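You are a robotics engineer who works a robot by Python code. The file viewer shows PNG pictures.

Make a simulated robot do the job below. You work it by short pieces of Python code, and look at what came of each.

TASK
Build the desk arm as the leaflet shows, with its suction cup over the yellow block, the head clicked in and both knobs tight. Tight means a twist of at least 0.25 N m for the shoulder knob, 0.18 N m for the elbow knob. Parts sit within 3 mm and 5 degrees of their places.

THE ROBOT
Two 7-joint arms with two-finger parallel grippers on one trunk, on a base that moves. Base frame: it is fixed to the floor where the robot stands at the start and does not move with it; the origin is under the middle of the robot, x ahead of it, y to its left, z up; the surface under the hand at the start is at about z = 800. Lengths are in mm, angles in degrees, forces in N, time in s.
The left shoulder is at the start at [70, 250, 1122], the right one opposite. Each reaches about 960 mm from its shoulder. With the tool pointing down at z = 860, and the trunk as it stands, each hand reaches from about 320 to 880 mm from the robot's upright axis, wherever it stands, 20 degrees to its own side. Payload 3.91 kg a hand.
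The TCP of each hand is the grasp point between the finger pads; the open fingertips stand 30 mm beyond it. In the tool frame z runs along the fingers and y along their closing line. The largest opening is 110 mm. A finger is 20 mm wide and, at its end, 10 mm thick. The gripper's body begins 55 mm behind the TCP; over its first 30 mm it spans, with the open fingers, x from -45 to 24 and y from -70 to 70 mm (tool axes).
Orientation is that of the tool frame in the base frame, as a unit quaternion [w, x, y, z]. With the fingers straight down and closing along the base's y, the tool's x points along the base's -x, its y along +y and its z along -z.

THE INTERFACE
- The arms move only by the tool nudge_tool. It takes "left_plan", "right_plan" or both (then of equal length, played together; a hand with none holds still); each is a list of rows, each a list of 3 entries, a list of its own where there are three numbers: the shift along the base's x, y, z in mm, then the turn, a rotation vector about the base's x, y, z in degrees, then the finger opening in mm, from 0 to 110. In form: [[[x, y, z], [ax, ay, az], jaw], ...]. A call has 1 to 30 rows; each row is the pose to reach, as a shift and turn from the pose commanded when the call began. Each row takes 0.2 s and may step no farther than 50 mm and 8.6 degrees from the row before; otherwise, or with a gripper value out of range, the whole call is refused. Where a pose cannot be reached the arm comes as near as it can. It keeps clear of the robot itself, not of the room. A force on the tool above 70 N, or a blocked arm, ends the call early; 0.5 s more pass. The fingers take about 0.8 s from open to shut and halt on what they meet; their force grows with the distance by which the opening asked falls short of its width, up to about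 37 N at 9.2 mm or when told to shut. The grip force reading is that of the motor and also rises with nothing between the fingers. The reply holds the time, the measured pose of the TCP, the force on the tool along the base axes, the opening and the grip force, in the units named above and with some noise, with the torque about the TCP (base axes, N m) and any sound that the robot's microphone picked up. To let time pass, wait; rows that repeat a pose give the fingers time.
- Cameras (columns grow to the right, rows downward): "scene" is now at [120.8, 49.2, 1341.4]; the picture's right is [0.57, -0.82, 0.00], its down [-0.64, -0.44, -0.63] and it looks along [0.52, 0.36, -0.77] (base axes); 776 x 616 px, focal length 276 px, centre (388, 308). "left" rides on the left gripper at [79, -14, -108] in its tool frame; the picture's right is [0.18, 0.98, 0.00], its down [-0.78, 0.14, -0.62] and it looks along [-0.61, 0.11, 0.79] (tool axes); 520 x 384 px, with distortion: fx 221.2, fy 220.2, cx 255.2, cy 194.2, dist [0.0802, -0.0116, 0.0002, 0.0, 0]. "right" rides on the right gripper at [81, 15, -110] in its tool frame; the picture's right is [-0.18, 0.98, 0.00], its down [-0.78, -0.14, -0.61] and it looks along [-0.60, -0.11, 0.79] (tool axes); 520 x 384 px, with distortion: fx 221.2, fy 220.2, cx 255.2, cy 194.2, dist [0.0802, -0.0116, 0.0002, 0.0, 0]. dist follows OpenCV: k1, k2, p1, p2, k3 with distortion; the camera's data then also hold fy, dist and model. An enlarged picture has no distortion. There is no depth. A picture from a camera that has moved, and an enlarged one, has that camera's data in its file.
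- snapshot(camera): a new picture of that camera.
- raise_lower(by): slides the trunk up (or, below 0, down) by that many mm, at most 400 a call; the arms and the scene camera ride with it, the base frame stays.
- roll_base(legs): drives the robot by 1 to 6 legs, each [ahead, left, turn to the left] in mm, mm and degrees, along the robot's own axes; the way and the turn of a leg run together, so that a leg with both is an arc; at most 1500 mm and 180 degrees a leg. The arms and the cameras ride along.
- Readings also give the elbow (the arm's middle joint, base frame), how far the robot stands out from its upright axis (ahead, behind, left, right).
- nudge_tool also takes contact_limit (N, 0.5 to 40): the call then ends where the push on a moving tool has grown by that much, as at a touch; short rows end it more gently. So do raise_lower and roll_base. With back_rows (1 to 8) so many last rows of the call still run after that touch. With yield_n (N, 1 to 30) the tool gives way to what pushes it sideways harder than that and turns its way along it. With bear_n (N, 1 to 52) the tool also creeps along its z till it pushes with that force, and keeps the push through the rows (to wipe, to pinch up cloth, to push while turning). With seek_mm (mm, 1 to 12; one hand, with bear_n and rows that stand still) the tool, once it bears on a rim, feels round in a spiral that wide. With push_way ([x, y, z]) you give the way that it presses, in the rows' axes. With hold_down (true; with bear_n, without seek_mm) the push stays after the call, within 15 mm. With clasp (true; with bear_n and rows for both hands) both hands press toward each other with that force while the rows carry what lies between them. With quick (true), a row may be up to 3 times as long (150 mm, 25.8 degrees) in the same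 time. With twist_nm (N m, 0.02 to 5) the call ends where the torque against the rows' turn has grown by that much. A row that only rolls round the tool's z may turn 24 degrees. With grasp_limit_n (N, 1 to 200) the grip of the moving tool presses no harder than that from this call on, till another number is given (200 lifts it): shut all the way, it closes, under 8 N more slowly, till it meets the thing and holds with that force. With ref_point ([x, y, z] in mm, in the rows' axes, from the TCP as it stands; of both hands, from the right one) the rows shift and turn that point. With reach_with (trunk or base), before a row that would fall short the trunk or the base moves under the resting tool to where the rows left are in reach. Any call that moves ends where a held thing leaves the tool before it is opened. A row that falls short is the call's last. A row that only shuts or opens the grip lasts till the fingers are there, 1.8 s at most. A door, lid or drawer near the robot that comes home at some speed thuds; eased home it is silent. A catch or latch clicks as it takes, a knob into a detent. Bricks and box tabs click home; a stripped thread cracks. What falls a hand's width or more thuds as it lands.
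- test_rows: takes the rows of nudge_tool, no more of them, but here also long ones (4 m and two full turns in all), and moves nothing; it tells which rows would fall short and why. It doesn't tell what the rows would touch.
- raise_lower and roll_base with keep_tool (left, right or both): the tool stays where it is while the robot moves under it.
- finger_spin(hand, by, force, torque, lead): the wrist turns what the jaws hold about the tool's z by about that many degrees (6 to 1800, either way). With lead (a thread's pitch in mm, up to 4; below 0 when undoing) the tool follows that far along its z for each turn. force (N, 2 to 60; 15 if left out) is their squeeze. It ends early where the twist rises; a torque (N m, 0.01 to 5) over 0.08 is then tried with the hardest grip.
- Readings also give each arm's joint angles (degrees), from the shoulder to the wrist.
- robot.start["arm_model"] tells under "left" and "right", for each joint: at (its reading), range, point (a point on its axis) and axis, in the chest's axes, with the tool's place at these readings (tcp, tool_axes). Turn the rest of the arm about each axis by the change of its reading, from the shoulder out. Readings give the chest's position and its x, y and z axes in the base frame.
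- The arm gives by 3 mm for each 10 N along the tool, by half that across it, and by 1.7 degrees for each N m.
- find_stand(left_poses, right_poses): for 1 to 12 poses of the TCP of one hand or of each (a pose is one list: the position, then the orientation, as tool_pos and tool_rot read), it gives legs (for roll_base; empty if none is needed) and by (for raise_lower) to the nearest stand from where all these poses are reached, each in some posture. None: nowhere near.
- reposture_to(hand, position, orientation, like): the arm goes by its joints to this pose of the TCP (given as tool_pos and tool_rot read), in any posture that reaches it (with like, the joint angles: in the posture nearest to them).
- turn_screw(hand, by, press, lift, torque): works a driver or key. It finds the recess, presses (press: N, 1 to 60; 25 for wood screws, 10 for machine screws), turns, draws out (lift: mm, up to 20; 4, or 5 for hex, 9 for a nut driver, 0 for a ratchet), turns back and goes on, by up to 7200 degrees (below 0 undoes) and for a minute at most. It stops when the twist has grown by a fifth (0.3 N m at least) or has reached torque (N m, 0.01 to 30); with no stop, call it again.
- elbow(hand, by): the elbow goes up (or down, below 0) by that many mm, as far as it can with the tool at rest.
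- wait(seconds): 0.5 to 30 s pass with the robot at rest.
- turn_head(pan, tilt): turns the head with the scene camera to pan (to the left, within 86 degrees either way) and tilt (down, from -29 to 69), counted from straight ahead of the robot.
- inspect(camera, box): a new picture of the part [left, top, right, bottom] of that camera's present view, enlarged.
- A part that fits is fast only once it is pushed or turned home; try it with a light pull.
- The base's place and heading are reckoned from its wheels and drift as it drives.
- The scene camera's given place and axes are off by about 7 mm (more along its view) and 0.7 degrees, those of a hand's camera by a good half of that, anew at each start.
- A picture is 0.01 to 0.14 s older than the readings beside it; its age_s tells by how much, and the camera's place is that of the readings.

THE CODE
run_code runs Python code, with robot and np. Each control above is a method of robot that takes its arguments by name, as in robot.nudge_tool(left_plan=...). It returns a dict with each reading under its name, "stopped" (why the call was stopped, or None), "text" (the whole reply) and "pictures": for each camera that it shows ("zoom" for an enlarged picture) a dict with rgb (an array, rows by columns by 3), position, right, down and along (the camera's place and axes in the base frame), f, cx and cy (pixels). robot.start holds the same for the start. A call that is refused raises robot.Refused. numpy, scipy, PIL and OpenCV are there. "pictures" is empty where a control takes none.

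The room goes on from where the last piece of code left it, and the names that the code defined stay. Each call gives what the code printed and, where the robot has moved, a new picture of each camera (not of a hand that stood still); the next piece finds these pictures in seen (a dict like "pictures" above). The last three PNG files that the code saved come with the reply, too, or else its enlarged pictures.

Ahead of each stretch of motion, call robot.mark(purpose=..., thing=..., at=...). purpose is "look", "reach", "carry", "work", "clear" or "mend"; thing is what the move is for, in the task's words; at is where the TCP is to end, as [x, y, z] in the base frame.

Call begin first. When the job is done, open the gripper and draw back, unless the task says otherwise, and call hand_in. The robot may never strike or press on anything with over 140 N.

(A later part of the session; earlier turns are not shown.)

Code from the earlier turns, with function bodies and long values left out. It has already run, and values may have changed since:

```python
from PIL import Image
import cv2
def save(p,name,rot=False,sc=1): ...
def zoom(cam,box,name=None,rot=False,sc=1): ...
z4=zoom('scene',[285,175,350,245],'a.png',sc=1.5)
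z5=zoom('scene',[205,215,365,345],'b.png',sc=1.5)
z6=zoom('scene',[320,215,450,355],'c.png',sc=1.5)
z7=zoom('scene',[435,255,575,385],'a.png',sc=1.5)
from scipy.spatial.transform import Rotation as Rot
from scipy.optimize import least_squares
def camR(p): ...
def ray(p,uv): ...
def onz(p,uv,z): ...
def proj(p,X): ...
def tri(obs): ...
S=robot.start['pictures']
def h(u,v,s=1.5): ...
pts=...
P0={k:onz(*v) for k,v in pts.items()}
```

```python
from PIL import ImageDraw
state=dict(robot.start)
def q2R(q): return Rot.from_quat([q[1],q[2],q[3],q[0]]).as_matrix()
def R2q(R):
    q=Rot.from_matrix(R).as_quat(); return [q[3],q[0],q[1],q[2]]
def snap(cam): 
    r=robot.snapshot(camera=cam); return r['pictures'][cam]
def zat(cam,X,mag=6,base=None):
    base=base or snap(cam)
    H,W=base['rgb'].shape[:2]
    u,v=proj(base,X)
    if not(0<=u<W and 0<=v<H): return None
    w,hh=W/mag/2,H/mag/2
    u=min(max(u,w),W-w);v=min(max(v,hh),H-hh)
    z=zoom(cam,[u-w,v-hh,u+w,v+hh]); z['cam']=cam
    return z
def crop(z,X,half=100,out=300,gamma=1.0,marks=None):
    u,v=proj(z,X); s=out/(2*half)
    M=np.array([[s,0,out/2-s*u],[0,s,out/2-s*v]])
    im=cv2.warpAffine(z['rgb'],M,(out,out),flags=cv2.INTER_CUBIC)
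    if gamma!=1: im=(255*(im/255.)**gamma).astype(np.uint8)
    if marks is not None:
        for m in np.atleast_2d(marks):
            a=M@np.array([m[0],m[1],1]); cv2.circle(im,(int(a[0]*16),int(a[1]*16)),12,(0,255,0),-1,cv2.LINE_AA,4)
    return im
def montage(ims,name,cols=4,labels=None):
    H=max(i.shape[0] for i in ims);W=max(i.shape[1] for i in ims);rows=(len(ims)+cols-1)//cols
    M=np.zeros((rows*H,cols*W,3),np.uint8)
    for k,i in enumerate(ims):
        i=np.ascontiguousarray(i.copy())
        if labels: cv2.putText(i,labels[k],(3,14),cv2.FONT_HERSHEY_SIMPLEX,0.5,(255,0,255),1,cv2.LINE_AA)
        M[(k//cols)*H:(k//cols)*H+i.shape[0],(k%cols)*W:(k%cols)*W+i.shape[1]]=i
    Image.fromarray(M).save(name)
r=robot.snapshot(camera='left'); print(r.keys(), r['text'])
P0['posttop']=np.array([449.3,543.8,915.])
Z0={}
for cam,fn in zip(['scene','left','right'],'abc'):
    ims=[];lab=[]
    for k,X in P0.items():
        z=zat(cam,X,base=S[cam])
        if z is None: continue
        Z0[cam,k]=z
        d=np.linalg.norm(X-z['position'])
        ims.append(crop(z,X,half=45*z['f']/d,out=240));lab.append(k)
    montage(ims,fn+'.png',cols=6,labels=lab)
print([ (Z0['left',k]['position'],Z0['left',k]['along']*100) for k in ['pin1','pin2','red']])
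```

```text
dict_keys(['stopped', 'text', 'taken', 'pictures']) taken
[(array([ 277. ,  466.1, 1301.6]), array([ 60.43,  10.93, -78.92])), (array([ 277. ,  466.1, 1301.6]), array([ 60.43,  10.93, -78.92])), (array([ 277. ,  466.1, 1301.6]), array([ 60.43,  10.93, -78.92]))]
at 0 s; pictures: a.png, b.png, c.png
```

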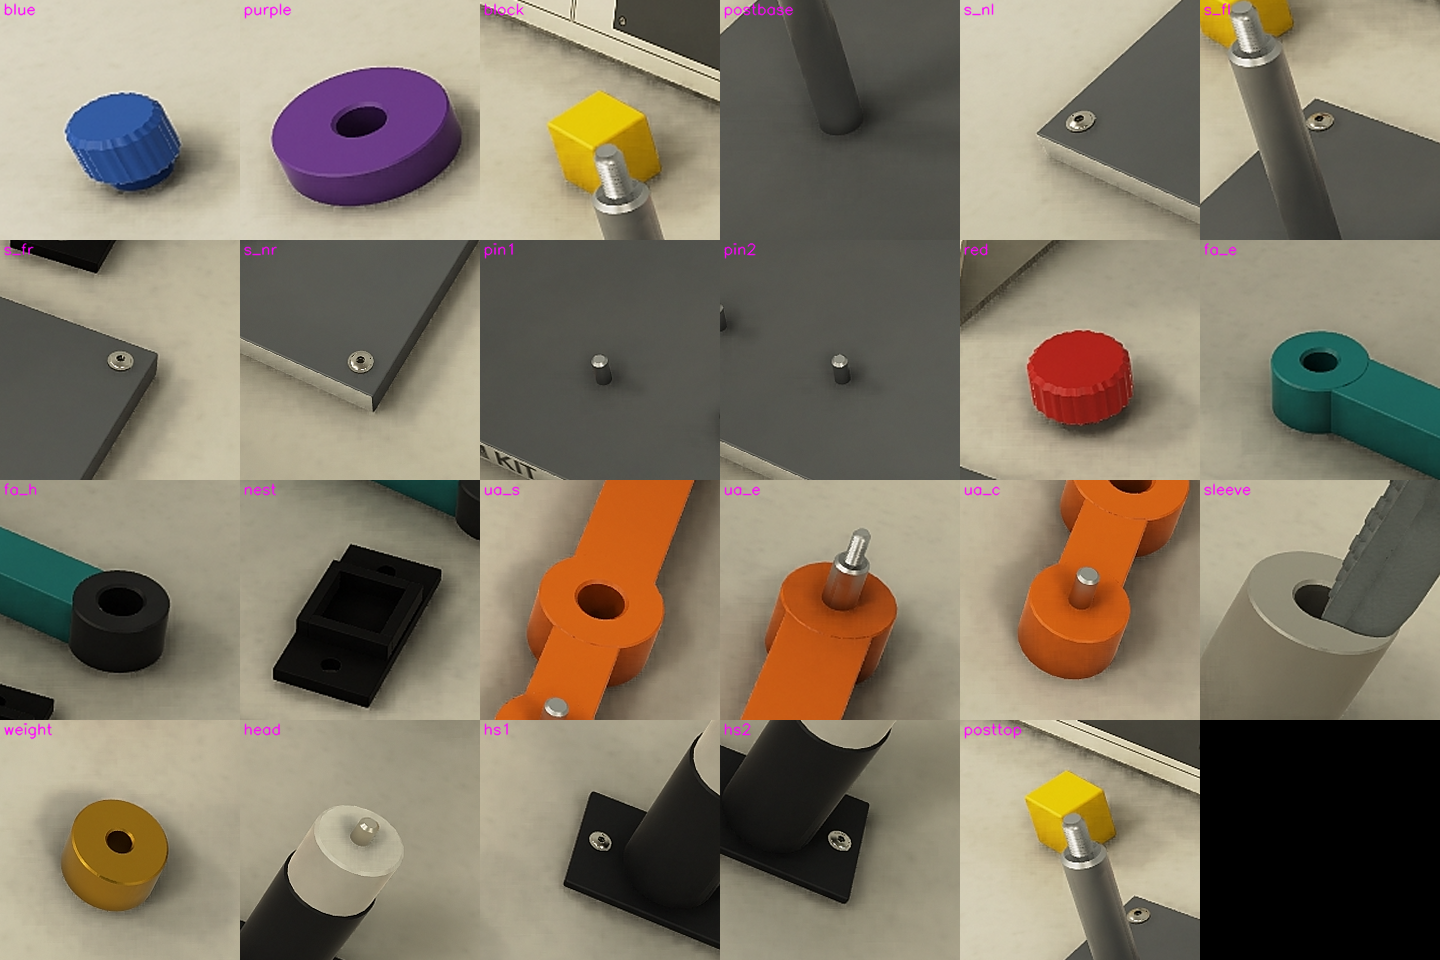

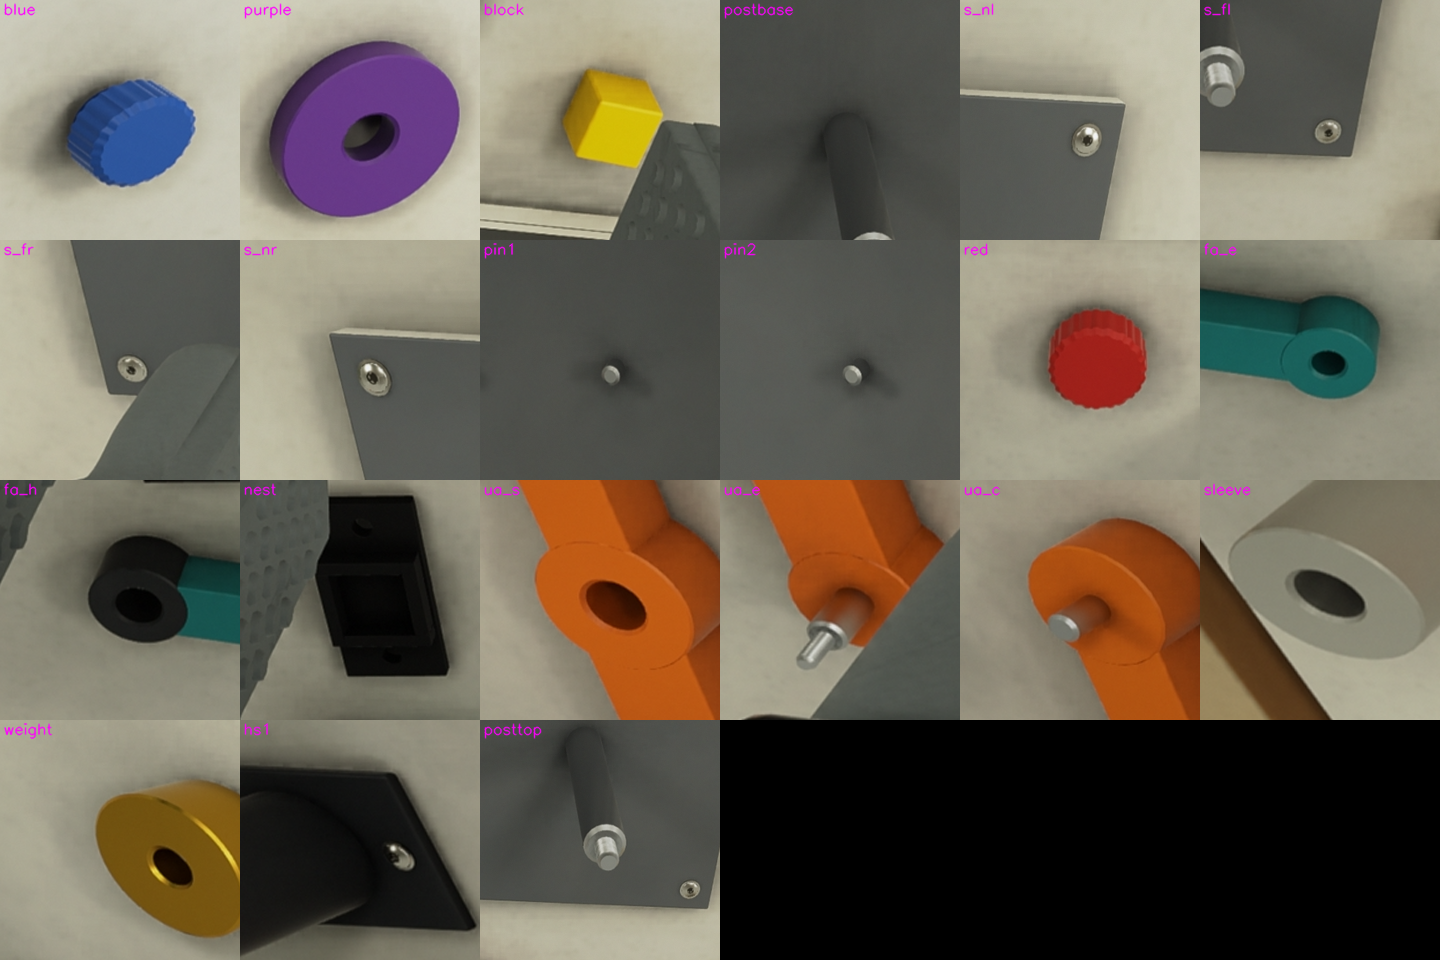

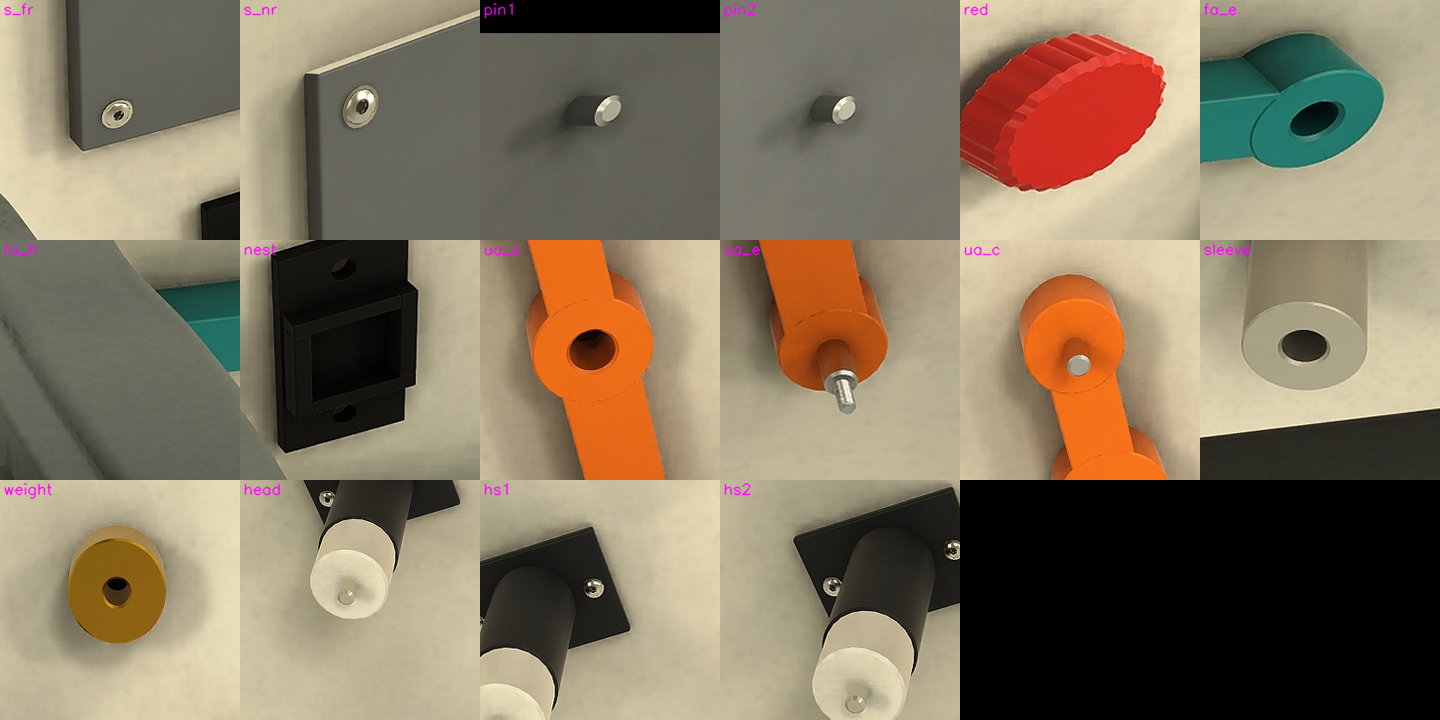

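```python
def m2uv(cam,k,px):
    z=Z0[cam,k];X=P0[k];d=np.linalg.norm(X-z['position']);half=45*z['f']/d;s=240/(2*half)
    u,v=proj(z,X); return np.array([u+((px[0]%240)-120)/s,v+((px[1]%240)-120)/s])
man={'scene':dict(s_nl=(1080,118),s_fl=(1320,119),s_fr=(120,358),s_nr=(360,359),pin1=(600,359),pin2=(840,359),red=(1079,360),fa_e=(1320,361),fa_h=(121,601),ua_s=(601,601),ua_c=(1088,575),ua_e=(862,533),weight=(119,841),head=(368,824),hs1=(601,840),hs2=(840,840),posttop=(1072,820),purple=(360,121),blue=(115,119)),
'left':dict(s_nl=(1088,140),s_fl=(1328,133),s_fr=(130,370),s_nr=(372,378),pin1=(610,375),pin2=(851,376),red=(1098,368),fa_e=(1329,363),fa_h=(138,604),ua_s=(615,605),ua_c=(1062,629),ua_e=(806,661),sleeve=(1328,593),weight=(171,866),hs1=(396,858),posttop=(609,862),purple=(371,137),blue=(148,141)),
'right':dict(s_fr=(118,115),s_nr=(363,107),pin1=(611,110),pin2=(845,109),red=(1086,121),fa_e=(1315,119),ua_s=(593,350),ua_c=(1079,366),ua_e=(848,408),sleeve=(1304,346),weight=(117,591),head=(346,598),hs1=(593,589),hs2=(831,588))}
OBS=[]  # (point name, camera data, uv, sigma_rad, view id)
def lite(z): return {k:v for k,v in z.items() if k!='rgb'}
for cam in man:
    for k,px in man[cam].items(): OBS.append(dict(n=k,p=lite(Z0[cam,k]),uv=m2uv(cam,k,px),sig=0.0008,view=cam+'0',cam=cam))
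for k in P0:
    o=[(a['p'],a['uv']) for a in OBS if a['n']==k]
    if len(o)>1: print(k,*tri(o))
CAL={c:np.zeros(6) for c in ['scene','left','right']}
def corr(p,cal=None,dv=None):
    c=CAL[p['cam']] if cal is None else cal
    R=camR(p);q=dict(p);q['position']=np.array(p['position'])+R@c[:3];R2=R@Rot.from_rotvec(np.radians(c[3:])).as_matrix()
    if dv is not None:
        q['position']=q['position']+dv[:3];R2=Rot.from_rotvec(np.radians(dv[3:])).as_matrix()@R2
    q['right'],q['down'],q['along']=R2.T;return q
def BA0(OBS):
    names=sorted({a['n'] for a in OBS if sum(b['n']==a['n'] for b in OBS)>1});ob=[a for a in OBS if a['n'] in names]
    cams=list(CAL);X0=[tri([(a['p'],a['uv']) for a in ob if a['n']==n])[0] for n in names]
    def f(x):
        cal={c:x[6*i:6*i+6] for i,c in enumerate(cams)};X=dict(zip(names,x[18:].reshape(-1,3)));res=[]
        for a in ob:
            res+=list((proj(corr(a['p'],cal[a['cam']]),X[a['n']])-a['uv'])/a['p']['f']/a['sig'])
        for c in cams:
            s=1 if c=='scene' else .55
            res+=list(cal[c]/(s*np.array([4,4,6,.4,.4,.4])))
        zs=np.array([X[k][2] for k in ['s_nl','s_fl','s_fr','s_nr']]);res+=list((zs-zs.mean())/0.1)
        return np.array(res)
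    s=least_squares(f,np.r_[np.zeros(18),np.ravel(X0)])
    print('rms',np.sqrt(np.mean(s.fun**2)))
    return {c:s.x[6*i:6*i+6] for i,c in enumerate(cams)},dict(zip(names,s.x[18:].reshape(-1,3)))
cal,PT=BA0(OBS);print(cal)
for k,v in PT.items():print(k,v)
CAL.update(cal)
D=lambda a,b:np.linalg.norm((PT[a]-PT[b])[:2])
print(D('s_nl','s_nr'),D('s_fl','s_fr'),D('s_nl','s_fl'),D('s_nr','s_fr'),D('pin1','pin2'),D('ua_s','ua_e'),D('ua_s','ua_c'),D('fa_e','fa_h'))
```

```text
blue [422.7  880.62 806.7 ] [0.54, 0.54]
purple [442.4  750.51 802.02] [1.31, 1.31]
s_nl [338.59 592.81 803.92] [1.44, 1.44]
s_fl [515.1  615.33 804.49] [1.26, 1.26]
s_fr [557.6  280.3  806.57] [0.67, 2.08, 2.73]
s_nr [380.1  257.61 808.04] [0.58, 3.55, 3.76]
pin1 [397.19 387.53 818.2 ] [1.11, 2.92, 2.93]
pin2 [404.61 332.15 817.63] [0.69, 3.27, 3.43]
red [595.77 517.94 815.38] [1.19, 0.89, 1.33]
fa_e [727.06 453.46 810.95] [0.29, 0.49, 0.77]
fa_h [724.93 333.31 811.61] [0.31, 0.31]
ua_s [596.32 126.63 814.15] [1.79, 1.89, 3.61]
ua_e [727.14 145.   844.57] [2.5, 0.58, 2.87]
ua_c [530.42 117.51 830.94] [1.5, 2.63, 4.04]
sleeve [733.66 -14.59 848.69] [1.94, 1.94]
weight [441.06  68.38 813.93] [1.49, 3.62, 4.99]
head [502.44  -6.93 915.25] [0.26, 0.26]
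hs1 [513.78  11.89 796.48] [2.0, 3.36, 5.23]
hs2 [505.22 -30.31 819.51] [0.01, 0.01]
posttop [453.24 548.41 920.21] [1.48, 1.48]
rms 0.3917575304199143
{'scene': array([ 3.4 ,  0.13, -0.58, -0.01, -0.3 ,  0.43]), 'left': array([ 0.07, -1.46, -4.79, -0.04, -0.2 ,  0.24]), 'right': array([ 1.58,  0.81,  3.74, -0.07,  0.09, -0.12])}
blue [419.98 873.49 816.18]
fa_e [723.94 450.39 814.22]
fa_h [719.98 330.36 815.14]
head [512.43  -9.23 901.02]
hs1 [509.71  12.88 801.78]
hs2 [515.14 -32.97 802.2 ]
pin1 [396.6  386.28 819.6 ]
pin2 [403.71 330.77 819.36]
posttop [451.5  546.42 923.26]
purple [439.98 746.16 809.29]
red [594.58 515.92 817.31]
s_fl [512.17 612.23 810.1 ]
s_fr [554.94 278.33 810.11]
s_nl [336.48 590.49 810.11]
s_nr [379.09 256.52 810.11]
sleeve [719.83  -8.37 861.99]
ua_c [526.6 117.  835.8]
ua_e [719.93 143.99 850.28]
ua_s [591.39 126.08 819.65]
weight [438.46  68.49 817.93]
336.671132205923 336.63314003072065 177.02270158123866 177.19991988987272 55.96094266489412 129.78208139745917 65.42492145908413 120.0996187480592
at 0 s; pictures: none, as the robot has not moved
```

```python
def ortho(z,X,half=30,res=6,gamma=1.0,grid=10,cz=None,ex=(1,0,0),ey=(0,1,0)):
    # top-down view of the plane through X; up = ex, left = ey
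    q=cz or corr(z);n=int(2*half*res);a=(np.arange(n)-n/2)/res
    A,B=np.meshgrid(-a,-a,indexing='ij')
    W=np.array(X,float)+A.reshape(-1,1)*np.array(ex)+B.reshape(-1,1)*np.array(ey)
    uv=proj(q,W).reshape(n,n,2).astype(np.float32)
    im=cv2.remap(z['rgb'],uv[...,0],uv[...,1],cv2.INTER_CUBIC)
    if gamma!=1: im=(255*(im/255.)**gamma).astype(np.uint8)
    if grid:
        o=im.copy()
        for g in np.arange(-(half//grid)*grid,half+.01,grid):
            k=int(round(n/2+g*res));col=(0,255,0) if abs(g)<1e-6 else (0,160,255)
            cv2.line(o,(k,0),(k,n),col,1);cv2.line(o,(0,k),(n,k),col,1)
        im=cv2.addWeighted(im,.65,o,.35,0)
    return im
ims=[];lab=[]
for cam,k in [('left','blue'),('left','red'),('left','purple'),('right','sleeve'),('right','weight'),('right','ua_s'),('left','fa_e'),('scene','fa_h')]:
    ims.append(ortho(Z0[cam,k],PT[k],half=35,res=5,gamma=.6 if k=='fa_h' else 1));lab.append(k)
montage(ims,'a.png',4,lab)
ims=[];lab=[]
for zz in (802,811):
  for cam in ['scene','left','right']:
    ims.append(ortho(Z0[cam,'nest'],[634,343,zz],half=45,res=5,gamma=.4));lab.append(cam+str(zz))
montage(ims,'b.png',3,lab)
ims=[];lab=[]
for cam in ['scene','left']:
    ims.append(ortho(Z0[cam,'block'],[543,683,821],half=30,res=7));lab.append(cam)
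    ims.append(ortho(Z0[cam,'posttop'],PT['posttop']-[0,0,16],half=30,res=7));lab.append(cam)
    ims.append(ortho(Z0[cam,'postbase'],[*PT['posttop'][:2],807],half=30,res=7,gamma=.7));lab.append(cam)
montage(ims,'c.png',3,lab)
```

```text
at 0 s; pictures: a.png, b.png, c.png
```

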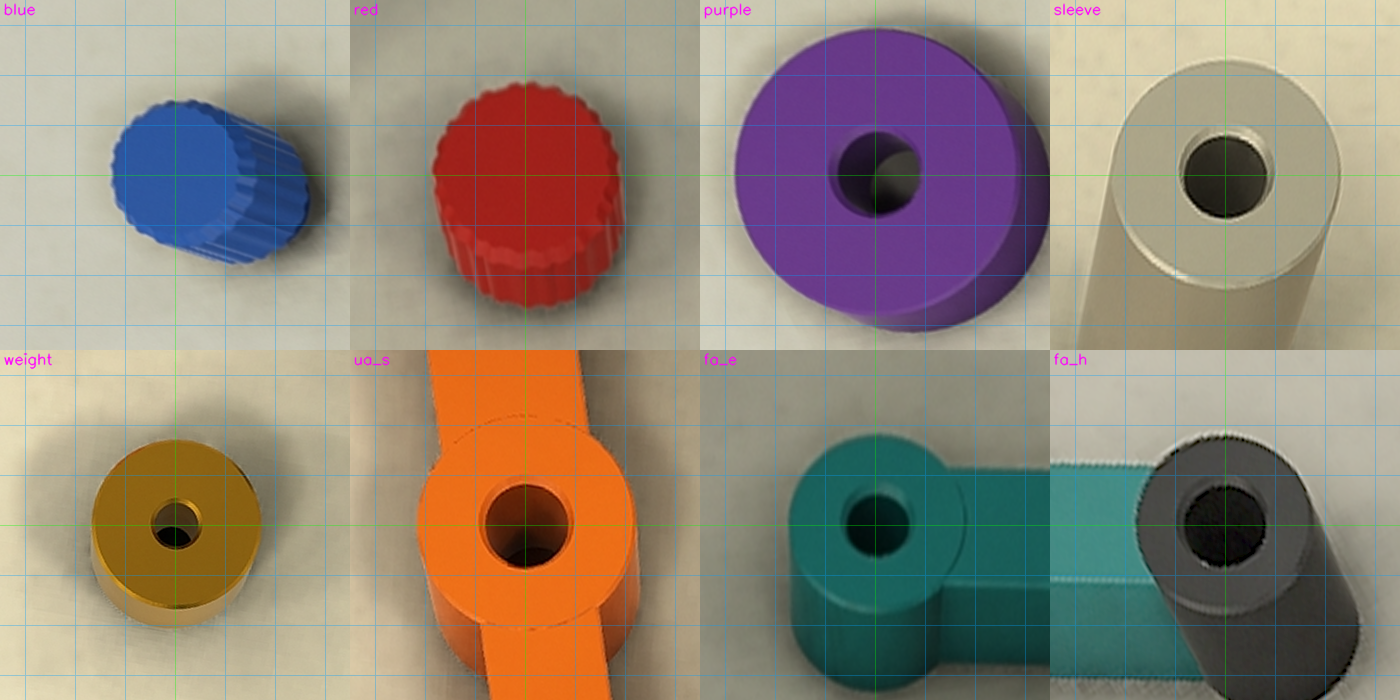

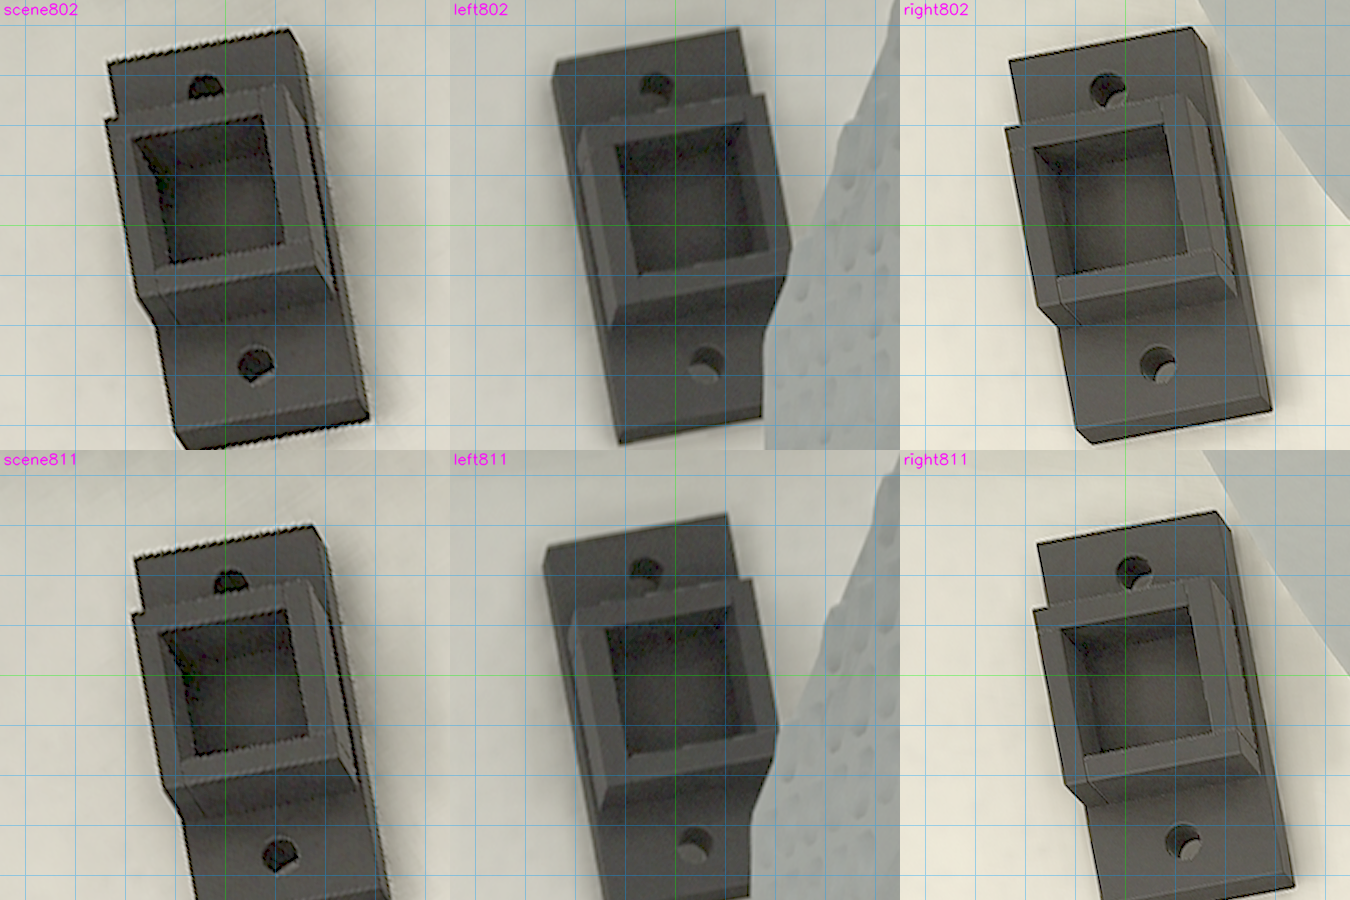

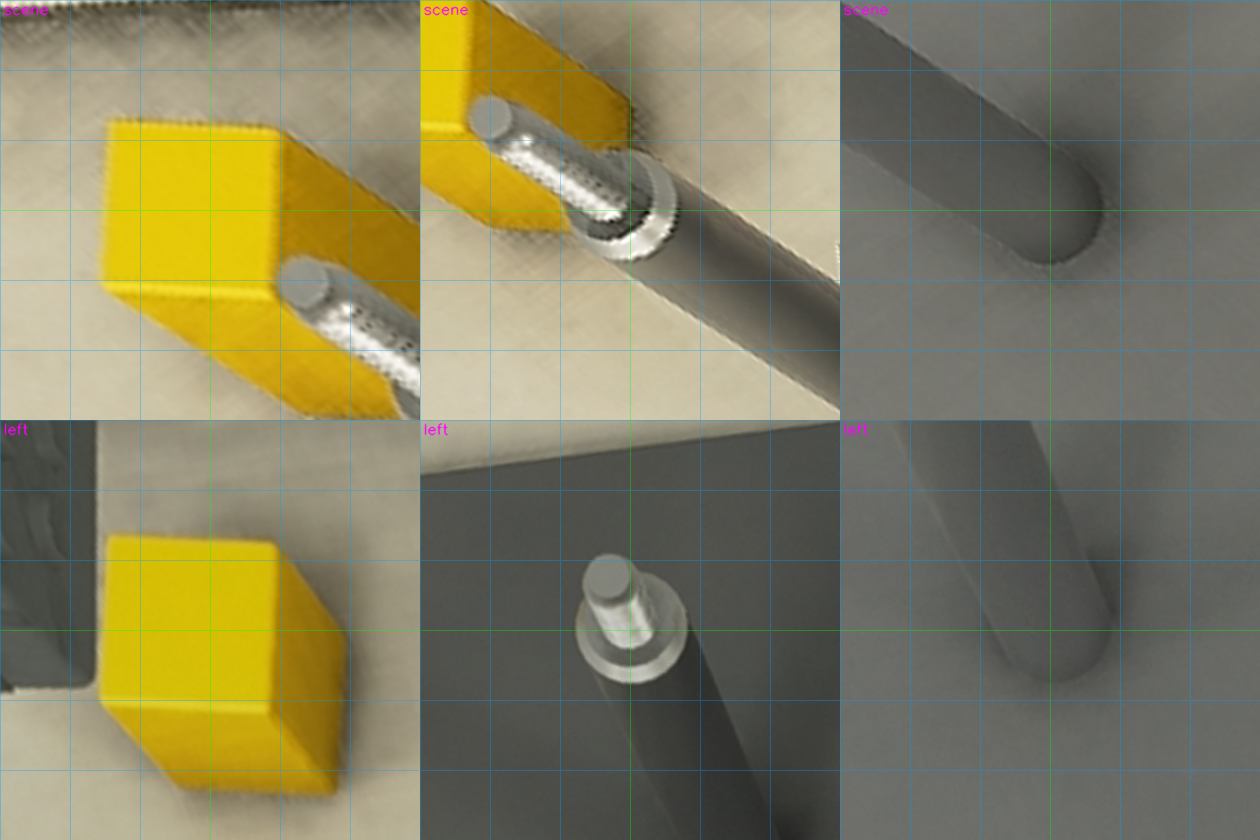

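```python
def tool(side='left',st=None):
    st=st or state
    return np.array(st[side+'_tool_pos'],float),q2R(st[side+'_tool_rot'])
ims=[];lab=[];ZF={}
for cam,side in [('left','left'),('scene','left'),('right','right'),('scene','right')]:
    p,R=tool(side)
    for s in (-1,1):
        X=p+R@[0,s*58,22]
        z=zat(cam,X,base=S[cam],mag=5);ZF[cam,side,s]=z
        c=corr(z);d=np.linalg.norm(X-z['position'])
        pts3=[p+R@[a,s*b,zz] for a in(-10,10) for b in (55,65) for zz in (30,)]+[p+R@[a,s*55,zz] for a in(-10,10) for zz in (0,10,20)]
        c['rgb']=z['rgb']
        ims.append(crop(c,X,half=(30 if cam!='scene' else 40)*z['f']/d,out=380,gamma=.7,marks=proj(c,pts3)));lab.append(f'{cam} {side} {s}')
montage(ims,'a.png',4,lab)
# leaflet top view
src=np.array([[377,425],[752,562],[709,821],[346,677]])/1.5
dst=np.array([[0,0],[336.6,0],[336.6,177.1],[0,177.1]])
Hm=cv2.getPerspectiveTransform(src.astype(np.float32),(dst*2.5+[150,80]).astype(np.float32))
Image.fromarray(cv2.warpPerspective(z4['rgb'],Hm,(1100,620),flags=cv2.INTER_CUBIC)).save('b.png')
# leaflet geometry
zL=zoom('scene',[230,110,370,250]);c=corr(zL)
print(onz(c,(138,433),797),onz(c,(538,595),797))
zl2=zoom('left',[270,170,470,330]);c2=corr(zl2)
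print(onz(c2,(519-118,383-331),797),onz(c2,(519-472,383-361),797))
a,b=onz(c,(138,433),797),onz(c,(538,595),797);e=(a-b)/np.linalg.norm(a-b)
o,d=ray(c,(622,116));t=((b-o)@e)/(d@e);print('top right',o+t*d)
o,d=ray(c2,(519-51,383-43));t=((a-o)@e)/(d@e);print('top left',o+t*d)
```

```text
Traceback (most recent call last):
  File "code9", line 22, in <module>
    zL=zoom('scene',[230,110,370,250]);c=corr(zL)
                                         ~~~~^^^^
  File "code7", line 17, in corr
    c=CAL[p['cam']] if cal is None else cal
          ~^^^^^^^
KeyError: 'cam'
at 0 s; pictures: a.png, b.png
```

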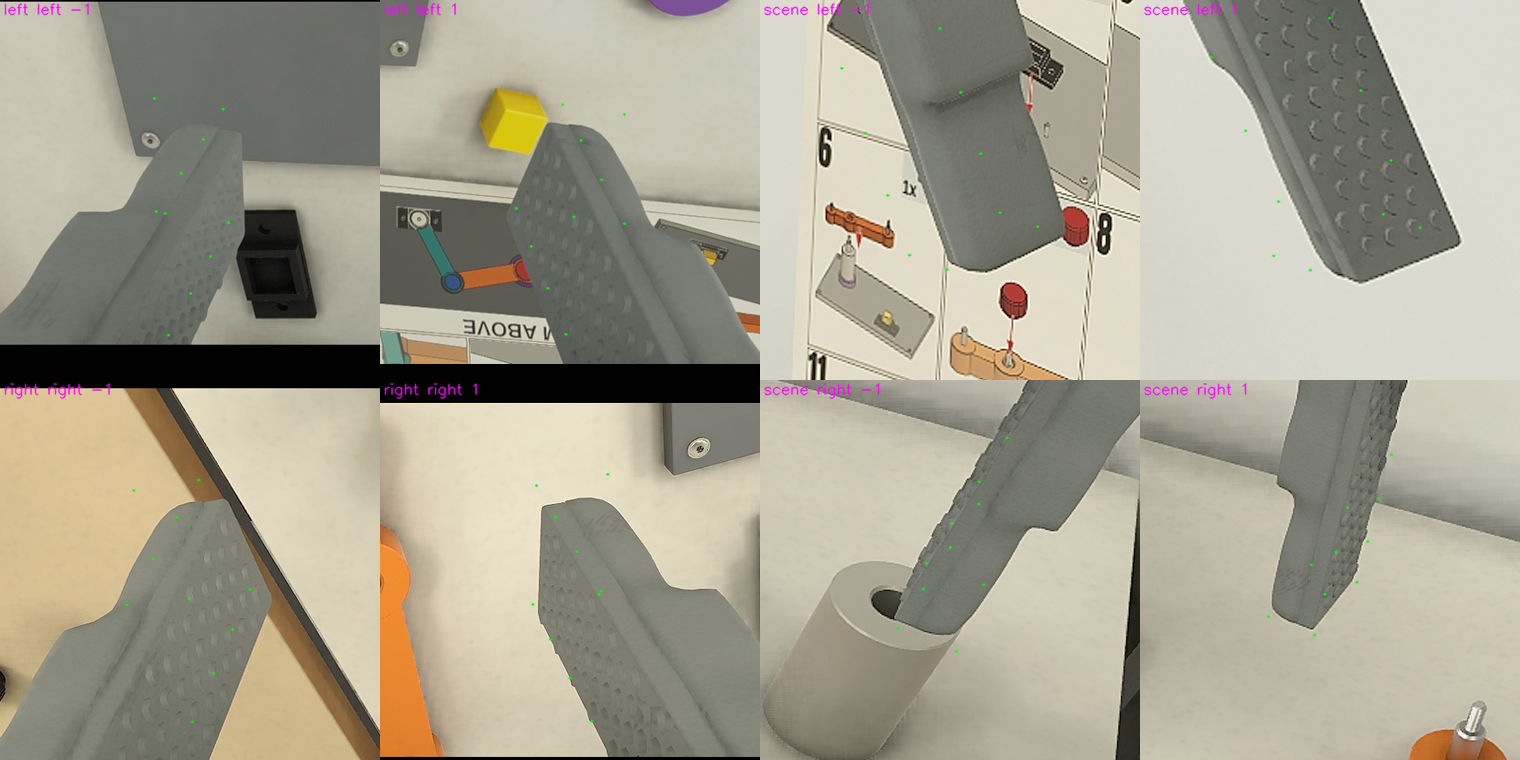

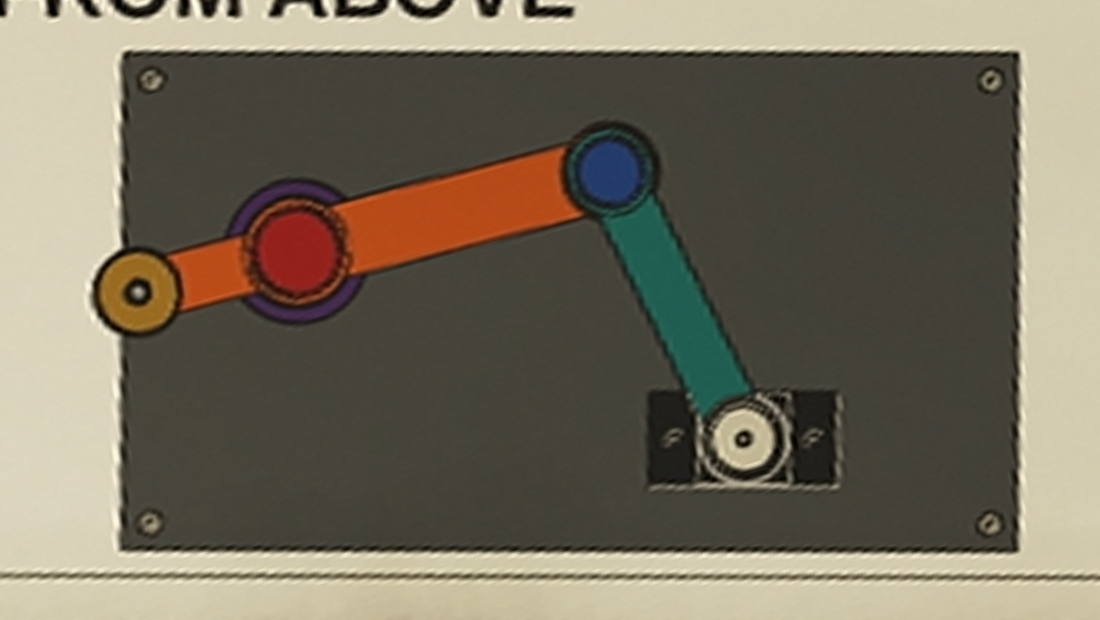

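```python
def zoom(cam,box,name=None,rot=False,sc=1):
    r=robot.inspect(camera=cam,box=[float(b) for b in box]); z=r['pictures']['zoom'];z['cam']=cam
    if name: save(z,name,rot,sc)
    return z
def cropuv(z,uv,half,out=240,gamma=1,cross=True,marks=None):
    s=out/(2*half);M=np.array([[s,0,out/2-s*uv[0]],[0,s,out/2-s*uv[1]]])
    im=cv2.warpAffine(z['rgb'],M,(out,out),flags=cv2.INTER_CUBIC)
    if gamma!=1: im=(255*(im/255.)**gamma).astype(np.uint8)
    if cross:
        c=out//2
        for a,b in [((c-14,c),(c-5,c)),((c+5,c),(c+14,c)),((c,c-14),(c,c-5)),((c,c+5),(c,c+14))]: cv2.line(im,a,b,(0,255,0),1)
    if marks is not None:
        for m in np.atleast_2d(marks):
            a=M@np.array([m[0],m[1],1]); cv2.circle(im,(int(a[0]*16),int(a[1]*16)),14,(255,0,255),-1,cv2.LINE_AA,4)
    return im
fc={('left','left',-1,1):(241,133),('left','left',-1,-1):(243,231),('left','left',1,1):(547,124),('left','left',1,-1):(509,220),
('scene','left',1,1):(1361,283),('scene','left',1,-1):(1461,244),('scene','left',-1,1):(953,265),
('right','right',-1,1):(227,499),('right','right',-1,-1):(272,603),('right','right',1,1):(543,506),('right','right',1,-1):(539,619),
('scene','right',-1,1):(896,618),('scene','right',1,1):(1313,629),('scene','right',1,-1):(1357,573)}
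FUV={};ims=[];lab=[]
for (cam,side,s,a),px in fc.items():
    p,R=tool(side);X=p+R@[0,s*58,22];z=ZF[cam,side,s];c=corr(z);d=np.linalg.norm(X-z['position'])
    half=(30 if cam!='scene' else 40)*z['f']/d;sc=380/(2*half)
    uv=proj(c,X)+(np.array(px)%380-190)/sc;FUV[cam,side,s,a]=uv
    ims.append(cropuv(z,uv,37.5,300,gamma=.8));lab.append(f'{cam} {side} {s} {a}')
montage(ims,'a.png',5,lab)
```

```text
at 0 s; pictures: a.png
```

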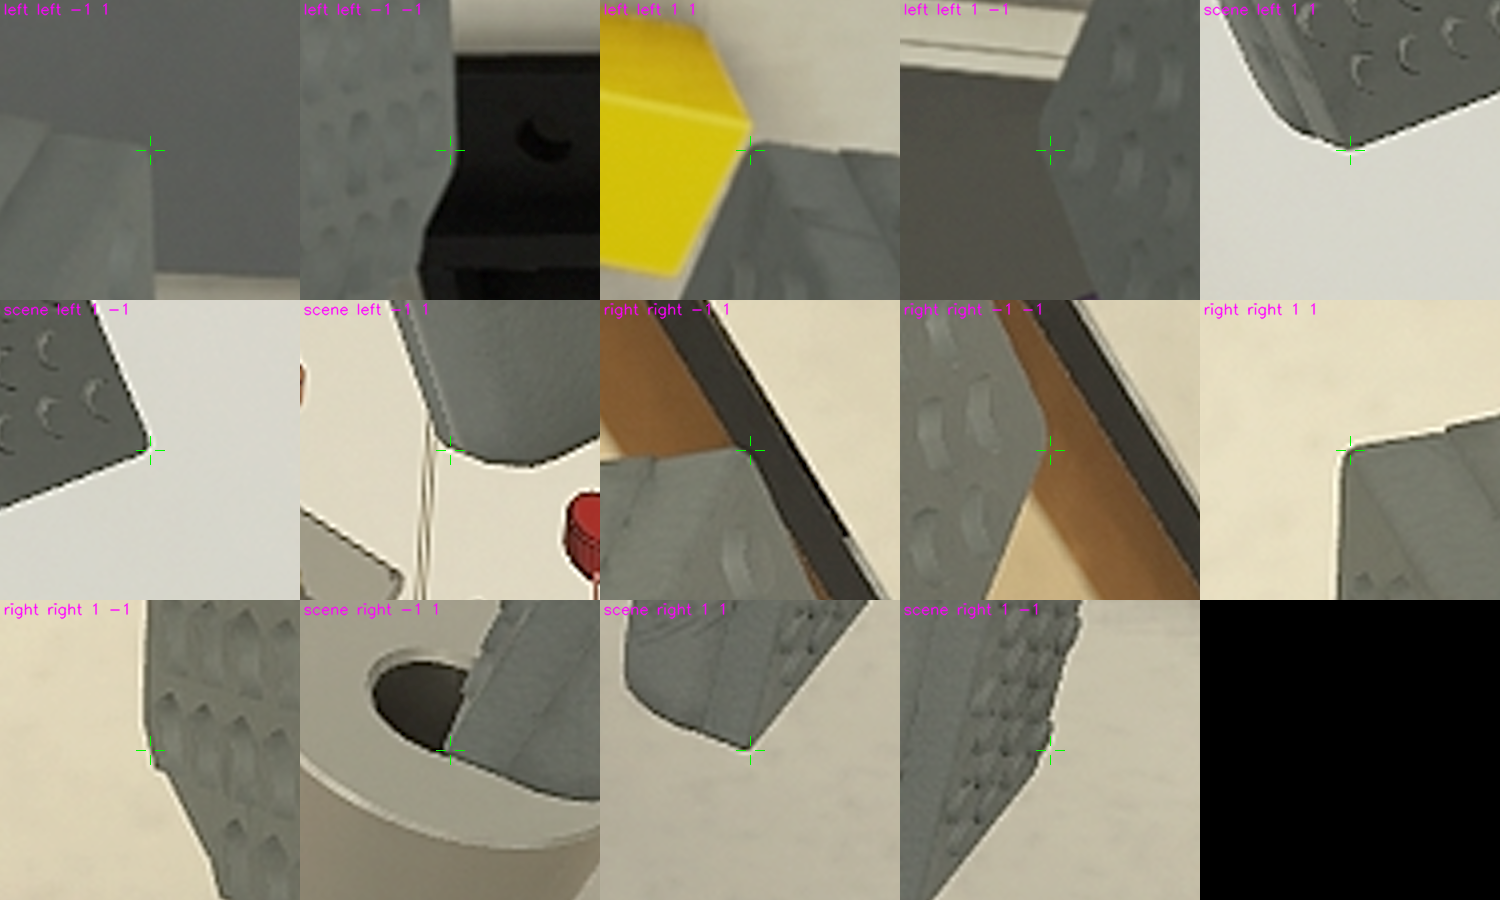

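```python
tw={('left','left',-1,1):(1,-4),('left','left',-1,-1):(7,15),('left','left',1,1):(3,-9),('left','left',1,-1):(-12,-28),('scene','left',1,-1):(2,-2),('right','right',-1,1):(-4,-5),('right','right',-1,-1):(0,-22),('right','right',1,1):(-7,0),('right','right',1,-1):(-5,-8),('scene','right',-1,1):(-7,0),('scene','left',-1,1):(-5,-2)}
for k,t in tw.items(): FUV[k]=FUV[k]+np.array(t)/4
print(state['left_tool_rot'],state['left_tool_pos'])
MNT={}
for side in ['left','right']:
    p,R=tool(side);MNT[side]=(R.T@(S[side]['position']-p),R.T@camR(S[side]));print(MNT[side])
def tool_from_cam(z):
    t,Rm=MNT[z['cam']];R=camR(z)@Rm.T;return np.array(z['position'])-R@t,R
FOBS=[]
for (cam,side,s,a),uv in FUV.items():
    p,R=tool(side);FOBS.append(dict(p=lite(ZF[cam,side,s]),cam=cam,uv=uv,tp=p,tR=R,s=s,a=a,w=state[side+'_width'],sig=0.002 if a==1 or cam=='scene' else 0.004,view=side+'0'))
DIST=[('pin1','pin2',56,0.2),('ua_s','ua_e',130,.3),('fa_e','fa_h',120,.3)]
def BA(OBS,FOBS,sv=(0.2,0.03),verbose=True):
    names=sorted({a['n'] for a in OBS if len({b['view'] for b in OBS if b['n']==a['n']})>1});ob=[a for a in OBS if a['n'] in names]
    views=sorted({a['view'] for a in ob}|{a['view'] for a in FOBS})
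    cams=list(CAL);X0=[tri([(corr(a['p']),a['uv']) for a in ob if a['n']==n])[0] for n in names]
    nv=len(views)
    Rs=np.array([camR(a['p']) for a in ob]);Ps=np.array([a['p']['position'] for a in ob]);ci=np.array([cams.index(a['cam']) for a in ob]);vi=np.array([views.index(a['view']) for a in ob]);ni=np.array([names.index(a['n']) for a in ob])
    xy=np.array([[(a['uv'][0]-a['p']['cx'])/a['p']['f'],(a['uv'][1]-a['p']['cy'])/a['p']['f']] for a in ob]);sg=np.array([a['sig'] for a in ob])
    def un(x): return x[:18].reshape(3,6),x[18:21],x[21:21+6*nv].reshape(-1,6),x[21+6*nv:].reshape(-1,3)
    def f(x):
        cal,fg,dv,X=un(x)
        Rc=Rot.from_rotvec(np.radians(cal[:,3:])).as_matrix();Rv=Rot.from_rotvec(np.radians(dv[:,3:])).as_matrix()
        pos=Ps+np.einsum('nij,nj->ni',Rs,cal[ci,:3])+dv[vi,:3];RR=Rv[vi]@Rs@Rc[ci]
        c=np.einsum('ni,nij->nj',X[ni]-pos,RR);res=list(((c[:,:2]/c[:,2:]-xy)/sg[:,None]).ravel())
        for a in FOBS:
            loc=np.array([a['a']*fg[0],a['s']*(a['w']/2+fg[1]),fg[2]])
            if a['cam']=='scene':
                k=views.index(a['view']);t=MNT['left' if a['view'].startswith('l') else 'right'][0]
                W=a['tp']+a['tR']@t+dv[k,:3]+Rv[k]@a['tR']@(loc-t)
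                q=corr(a['p'],cal[0],dv[views.index(a.get('sview','scene0'))])
            else: W=a['tp']+a['tR']@loc;q=corr(a['p'],cal[cams.index(a['cam'])])
            res+=list((proj(q,W)-a['uv'])/a['p']['f']/a['sig'])
        for i,cn in enumerate(cams):
            s=1 if cn=='scene' else .55
            res+=list(cal[i]/(s*np.array([4,4,6,.4,.4,.4])))
        res+=list((dv/np.array([sv[0]]*3+[sv[1]]*3)).ravel())
        res+=list((fg-[10,0.4,30])/[1,.5,1])
        zs=np.array([X[names.index(k)][2] for k in ['s_nl','s_fl','s_fr','s_nr']]);res+=list((zs-zs.mean())/0.1)
        res.append((X[names.index('pin1')][2]-X[names.index('pin2')][2])/.05)
        for a,b,d,s in DIST:
            if a in names and b in names: res.append((np.linalg.norm((X[names.index(a)]-X[names.index(b)])[:2])-d)/s)
        return np.array(res)
    s=least_squares(f,np.r_[np.ravel([CAL[c] for c in cams]),10,.4,30,np.zeros(6*nv),np.ravel(X0)],x_scale='jac')
    cal,fg,dv,X=un(s.x);sd=un(np.sqrt(np.diag(np.linalg.inv(s.jac.T@s.jac))))
    if verbose:
        n=2*len(ob);print('rms obs',np.sqrt(np.mean(s.fun[:n]**2)),'fing',np.sqrt(np.mean(s.fun[n:n+2*len(FOBS)]**2)),'fg',fg)
        for i,c in enumerate(cams):print(c,cal[i],'+-',sd[0][i])
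        rr=np.linalg.norm(s.fun[:n].reshape(-1,2),axis=1)
        print('worst',[(ob[i]['n'],ob[i]['view'],round(rr[i],1)) for i in np.argsort(-rr)[:5]])
    global PSD;PSD=dict(zip(names,sd[3]))
    return dict(zip(cams,cal)),dict(zip(names,X)),dict(zip(views,dv)),fg
cal,PT,DV,FG=BA(OBS,FOBS);CAL.update(cal)
for k,v in PT.items():print(k,v,PSD[k])
print(DV)
print(D('s_nl','s_nr'),D('s_fl','s_fr'),D('s_nl','s_fl'),D('s_nr','s_fr'),D('pin1','pin2'),D('ua_s','ua_e'),D('ua_s','ua_c'),D('fa_e','fa_h'))
zt=PT['purple'][2]-12
zL=zoom('scene',[230,110,370,250]);c=corr(zL)
print(onz(c,(138,433),zt),onz(c,(538,595),zt))
zl2=zoom('left',[270,170,470,330]);c2=corr(zl2)
print(onz(c2,(519-118,383-331),zt),onz(c2,(519-472,383-361),zt))
a,b=onz(c,(138,433),zt),onz(c,(538,595),zt);e=(a-b)/np.linalg.norm(a-b)
o,d=ray(c,(622,116));t=((b-o)@e)/(d@e);print('top right',o+t*d)
o,d=ray(c2,(519-51,383-43));t=((a-o)@e)/(d@e);print('top left',o+t*d)
```

```text
[-0.001, 0.0, 1.0, 0.0] [355.2, 479.0, 1195.1]
(array([  78.41,  -12.9 , -106.34]), array([[ 0.18, -0.78, -0.61],
       [ 0.98,  0.14,  0.11],
       [ 0.  , -0.62,  0.79]]))
(array([  83.13,   16.73, -110.5 ]), array([[-0.18, -0.78, -0.6 ],
       [ 0.98, -0.14, -0.11],
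       [ 0.  , -0.61,  0.79]]))
rms obs 0.3361670663497905 fing 0.4392574607749778 fg [ 9.65  0.49 30.57]
scene [ 1.6   3.34 -7.02  0.1  -0.41  0.41] +- [1.01 1.09 0.97 0.12 0.11 0.08]
left [ -0.8   -3.07 -12.38   0.03  -0.01   0.28] +- [0.38 0.68 0.94 0.13 0.1  0.08]
right [-1.13 -0.71 -1.84  0.05  0.22 -0.12] +- [0.39 0.67 0.96 0.13 0.1  0.08]
worst [('red', 'scene0', np.float64(1.2)), ('ua_e', 'scene0', np.float64(0.9)), ('blue', 'scene0', np.float64(0.8)), ('pin2', 'right0', np.float64(0.8)), ('ua_e', 'left0', np.float64(0.8))]
blue [413.57 875.07 819.66] [1.54 3.04 2.84]
fa_e [717.85 450.33 817.76] [1.4  0.81 1.67]
fa_h [714.03 330.36 818.6 ] [1.71 0.79 1.97]
head [507.29 -10.18 903.24] [1.25 0.73 2.02]
hs1 [504.03  12.28 804.61] [1.11 0.73 1.83]
hs2 [509.65 -33.64 804.73] [1.44 0.9  2.51]
pin1 [390.38 385.77 823.16] [0.85 0.56 1.33]
pin2 [397.54 330.18 823.15] [0.84 0.54 1.33]
posttop [445.38 546.03 927.13] [0.9  0.75 1.46]
purple [433.63 746.86 812.92] [1.37 1.91 2.35]
red [588.42 515.87 820.98] [1.25 0.93 1.66]
s_fl [506.09 612.5  813.57] [1.23 1.06 1.39]
s_fr [548.91 277.93 813.57] [1.08 0.59 1.39]
s_nl [329.99 590.45 813.57] [0.93 0.93 1.38]
s_nr [373.   255.84 813.58] [0.82 0.51 1.38]
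sleeve [714.37  -8.78 864.51] [1.72 1.04 1.96]
ua_c [520.83 116.4  838.87] [1.   0.55 1.57]
ua_e [714.34 143.68 853.15] [1.22 0.71 1.57]
ua_s [585.61 125.64 822.68] [1.19 0.62 1.71]
weight [432.67  67.77 820.99] [0.92 0.56 1.64]
{'left0': array([ 0.02, -0.03, -0.06,  0.  , -0.  , -0.  ]), 'right0': array([-0.02,  0.04,  0.06,  0.  , -0.  ,  0.01]), 'scene0': array([-0.01, -0.01,  0.  ,  0.  ,  0.  , -0.  ])}
337.35861863505266 337.3020321892245 177.47882030676317 177.2944658952548 56.04962338437507 129.9878870113784 65.43385768263344 120.0314061071604
[ 568.9  1007.56  800.92] [594.04 587.48 800.92]
[ 562.97 1004.18  800.92] [593.4  583.72 800.92]
top right [ 743.97  596.45 1063.24]
top left [ 721.59 1016.7  1059.4 ]
at 0 s; pictures: 083_zoom.png, 084_zoom.png
```

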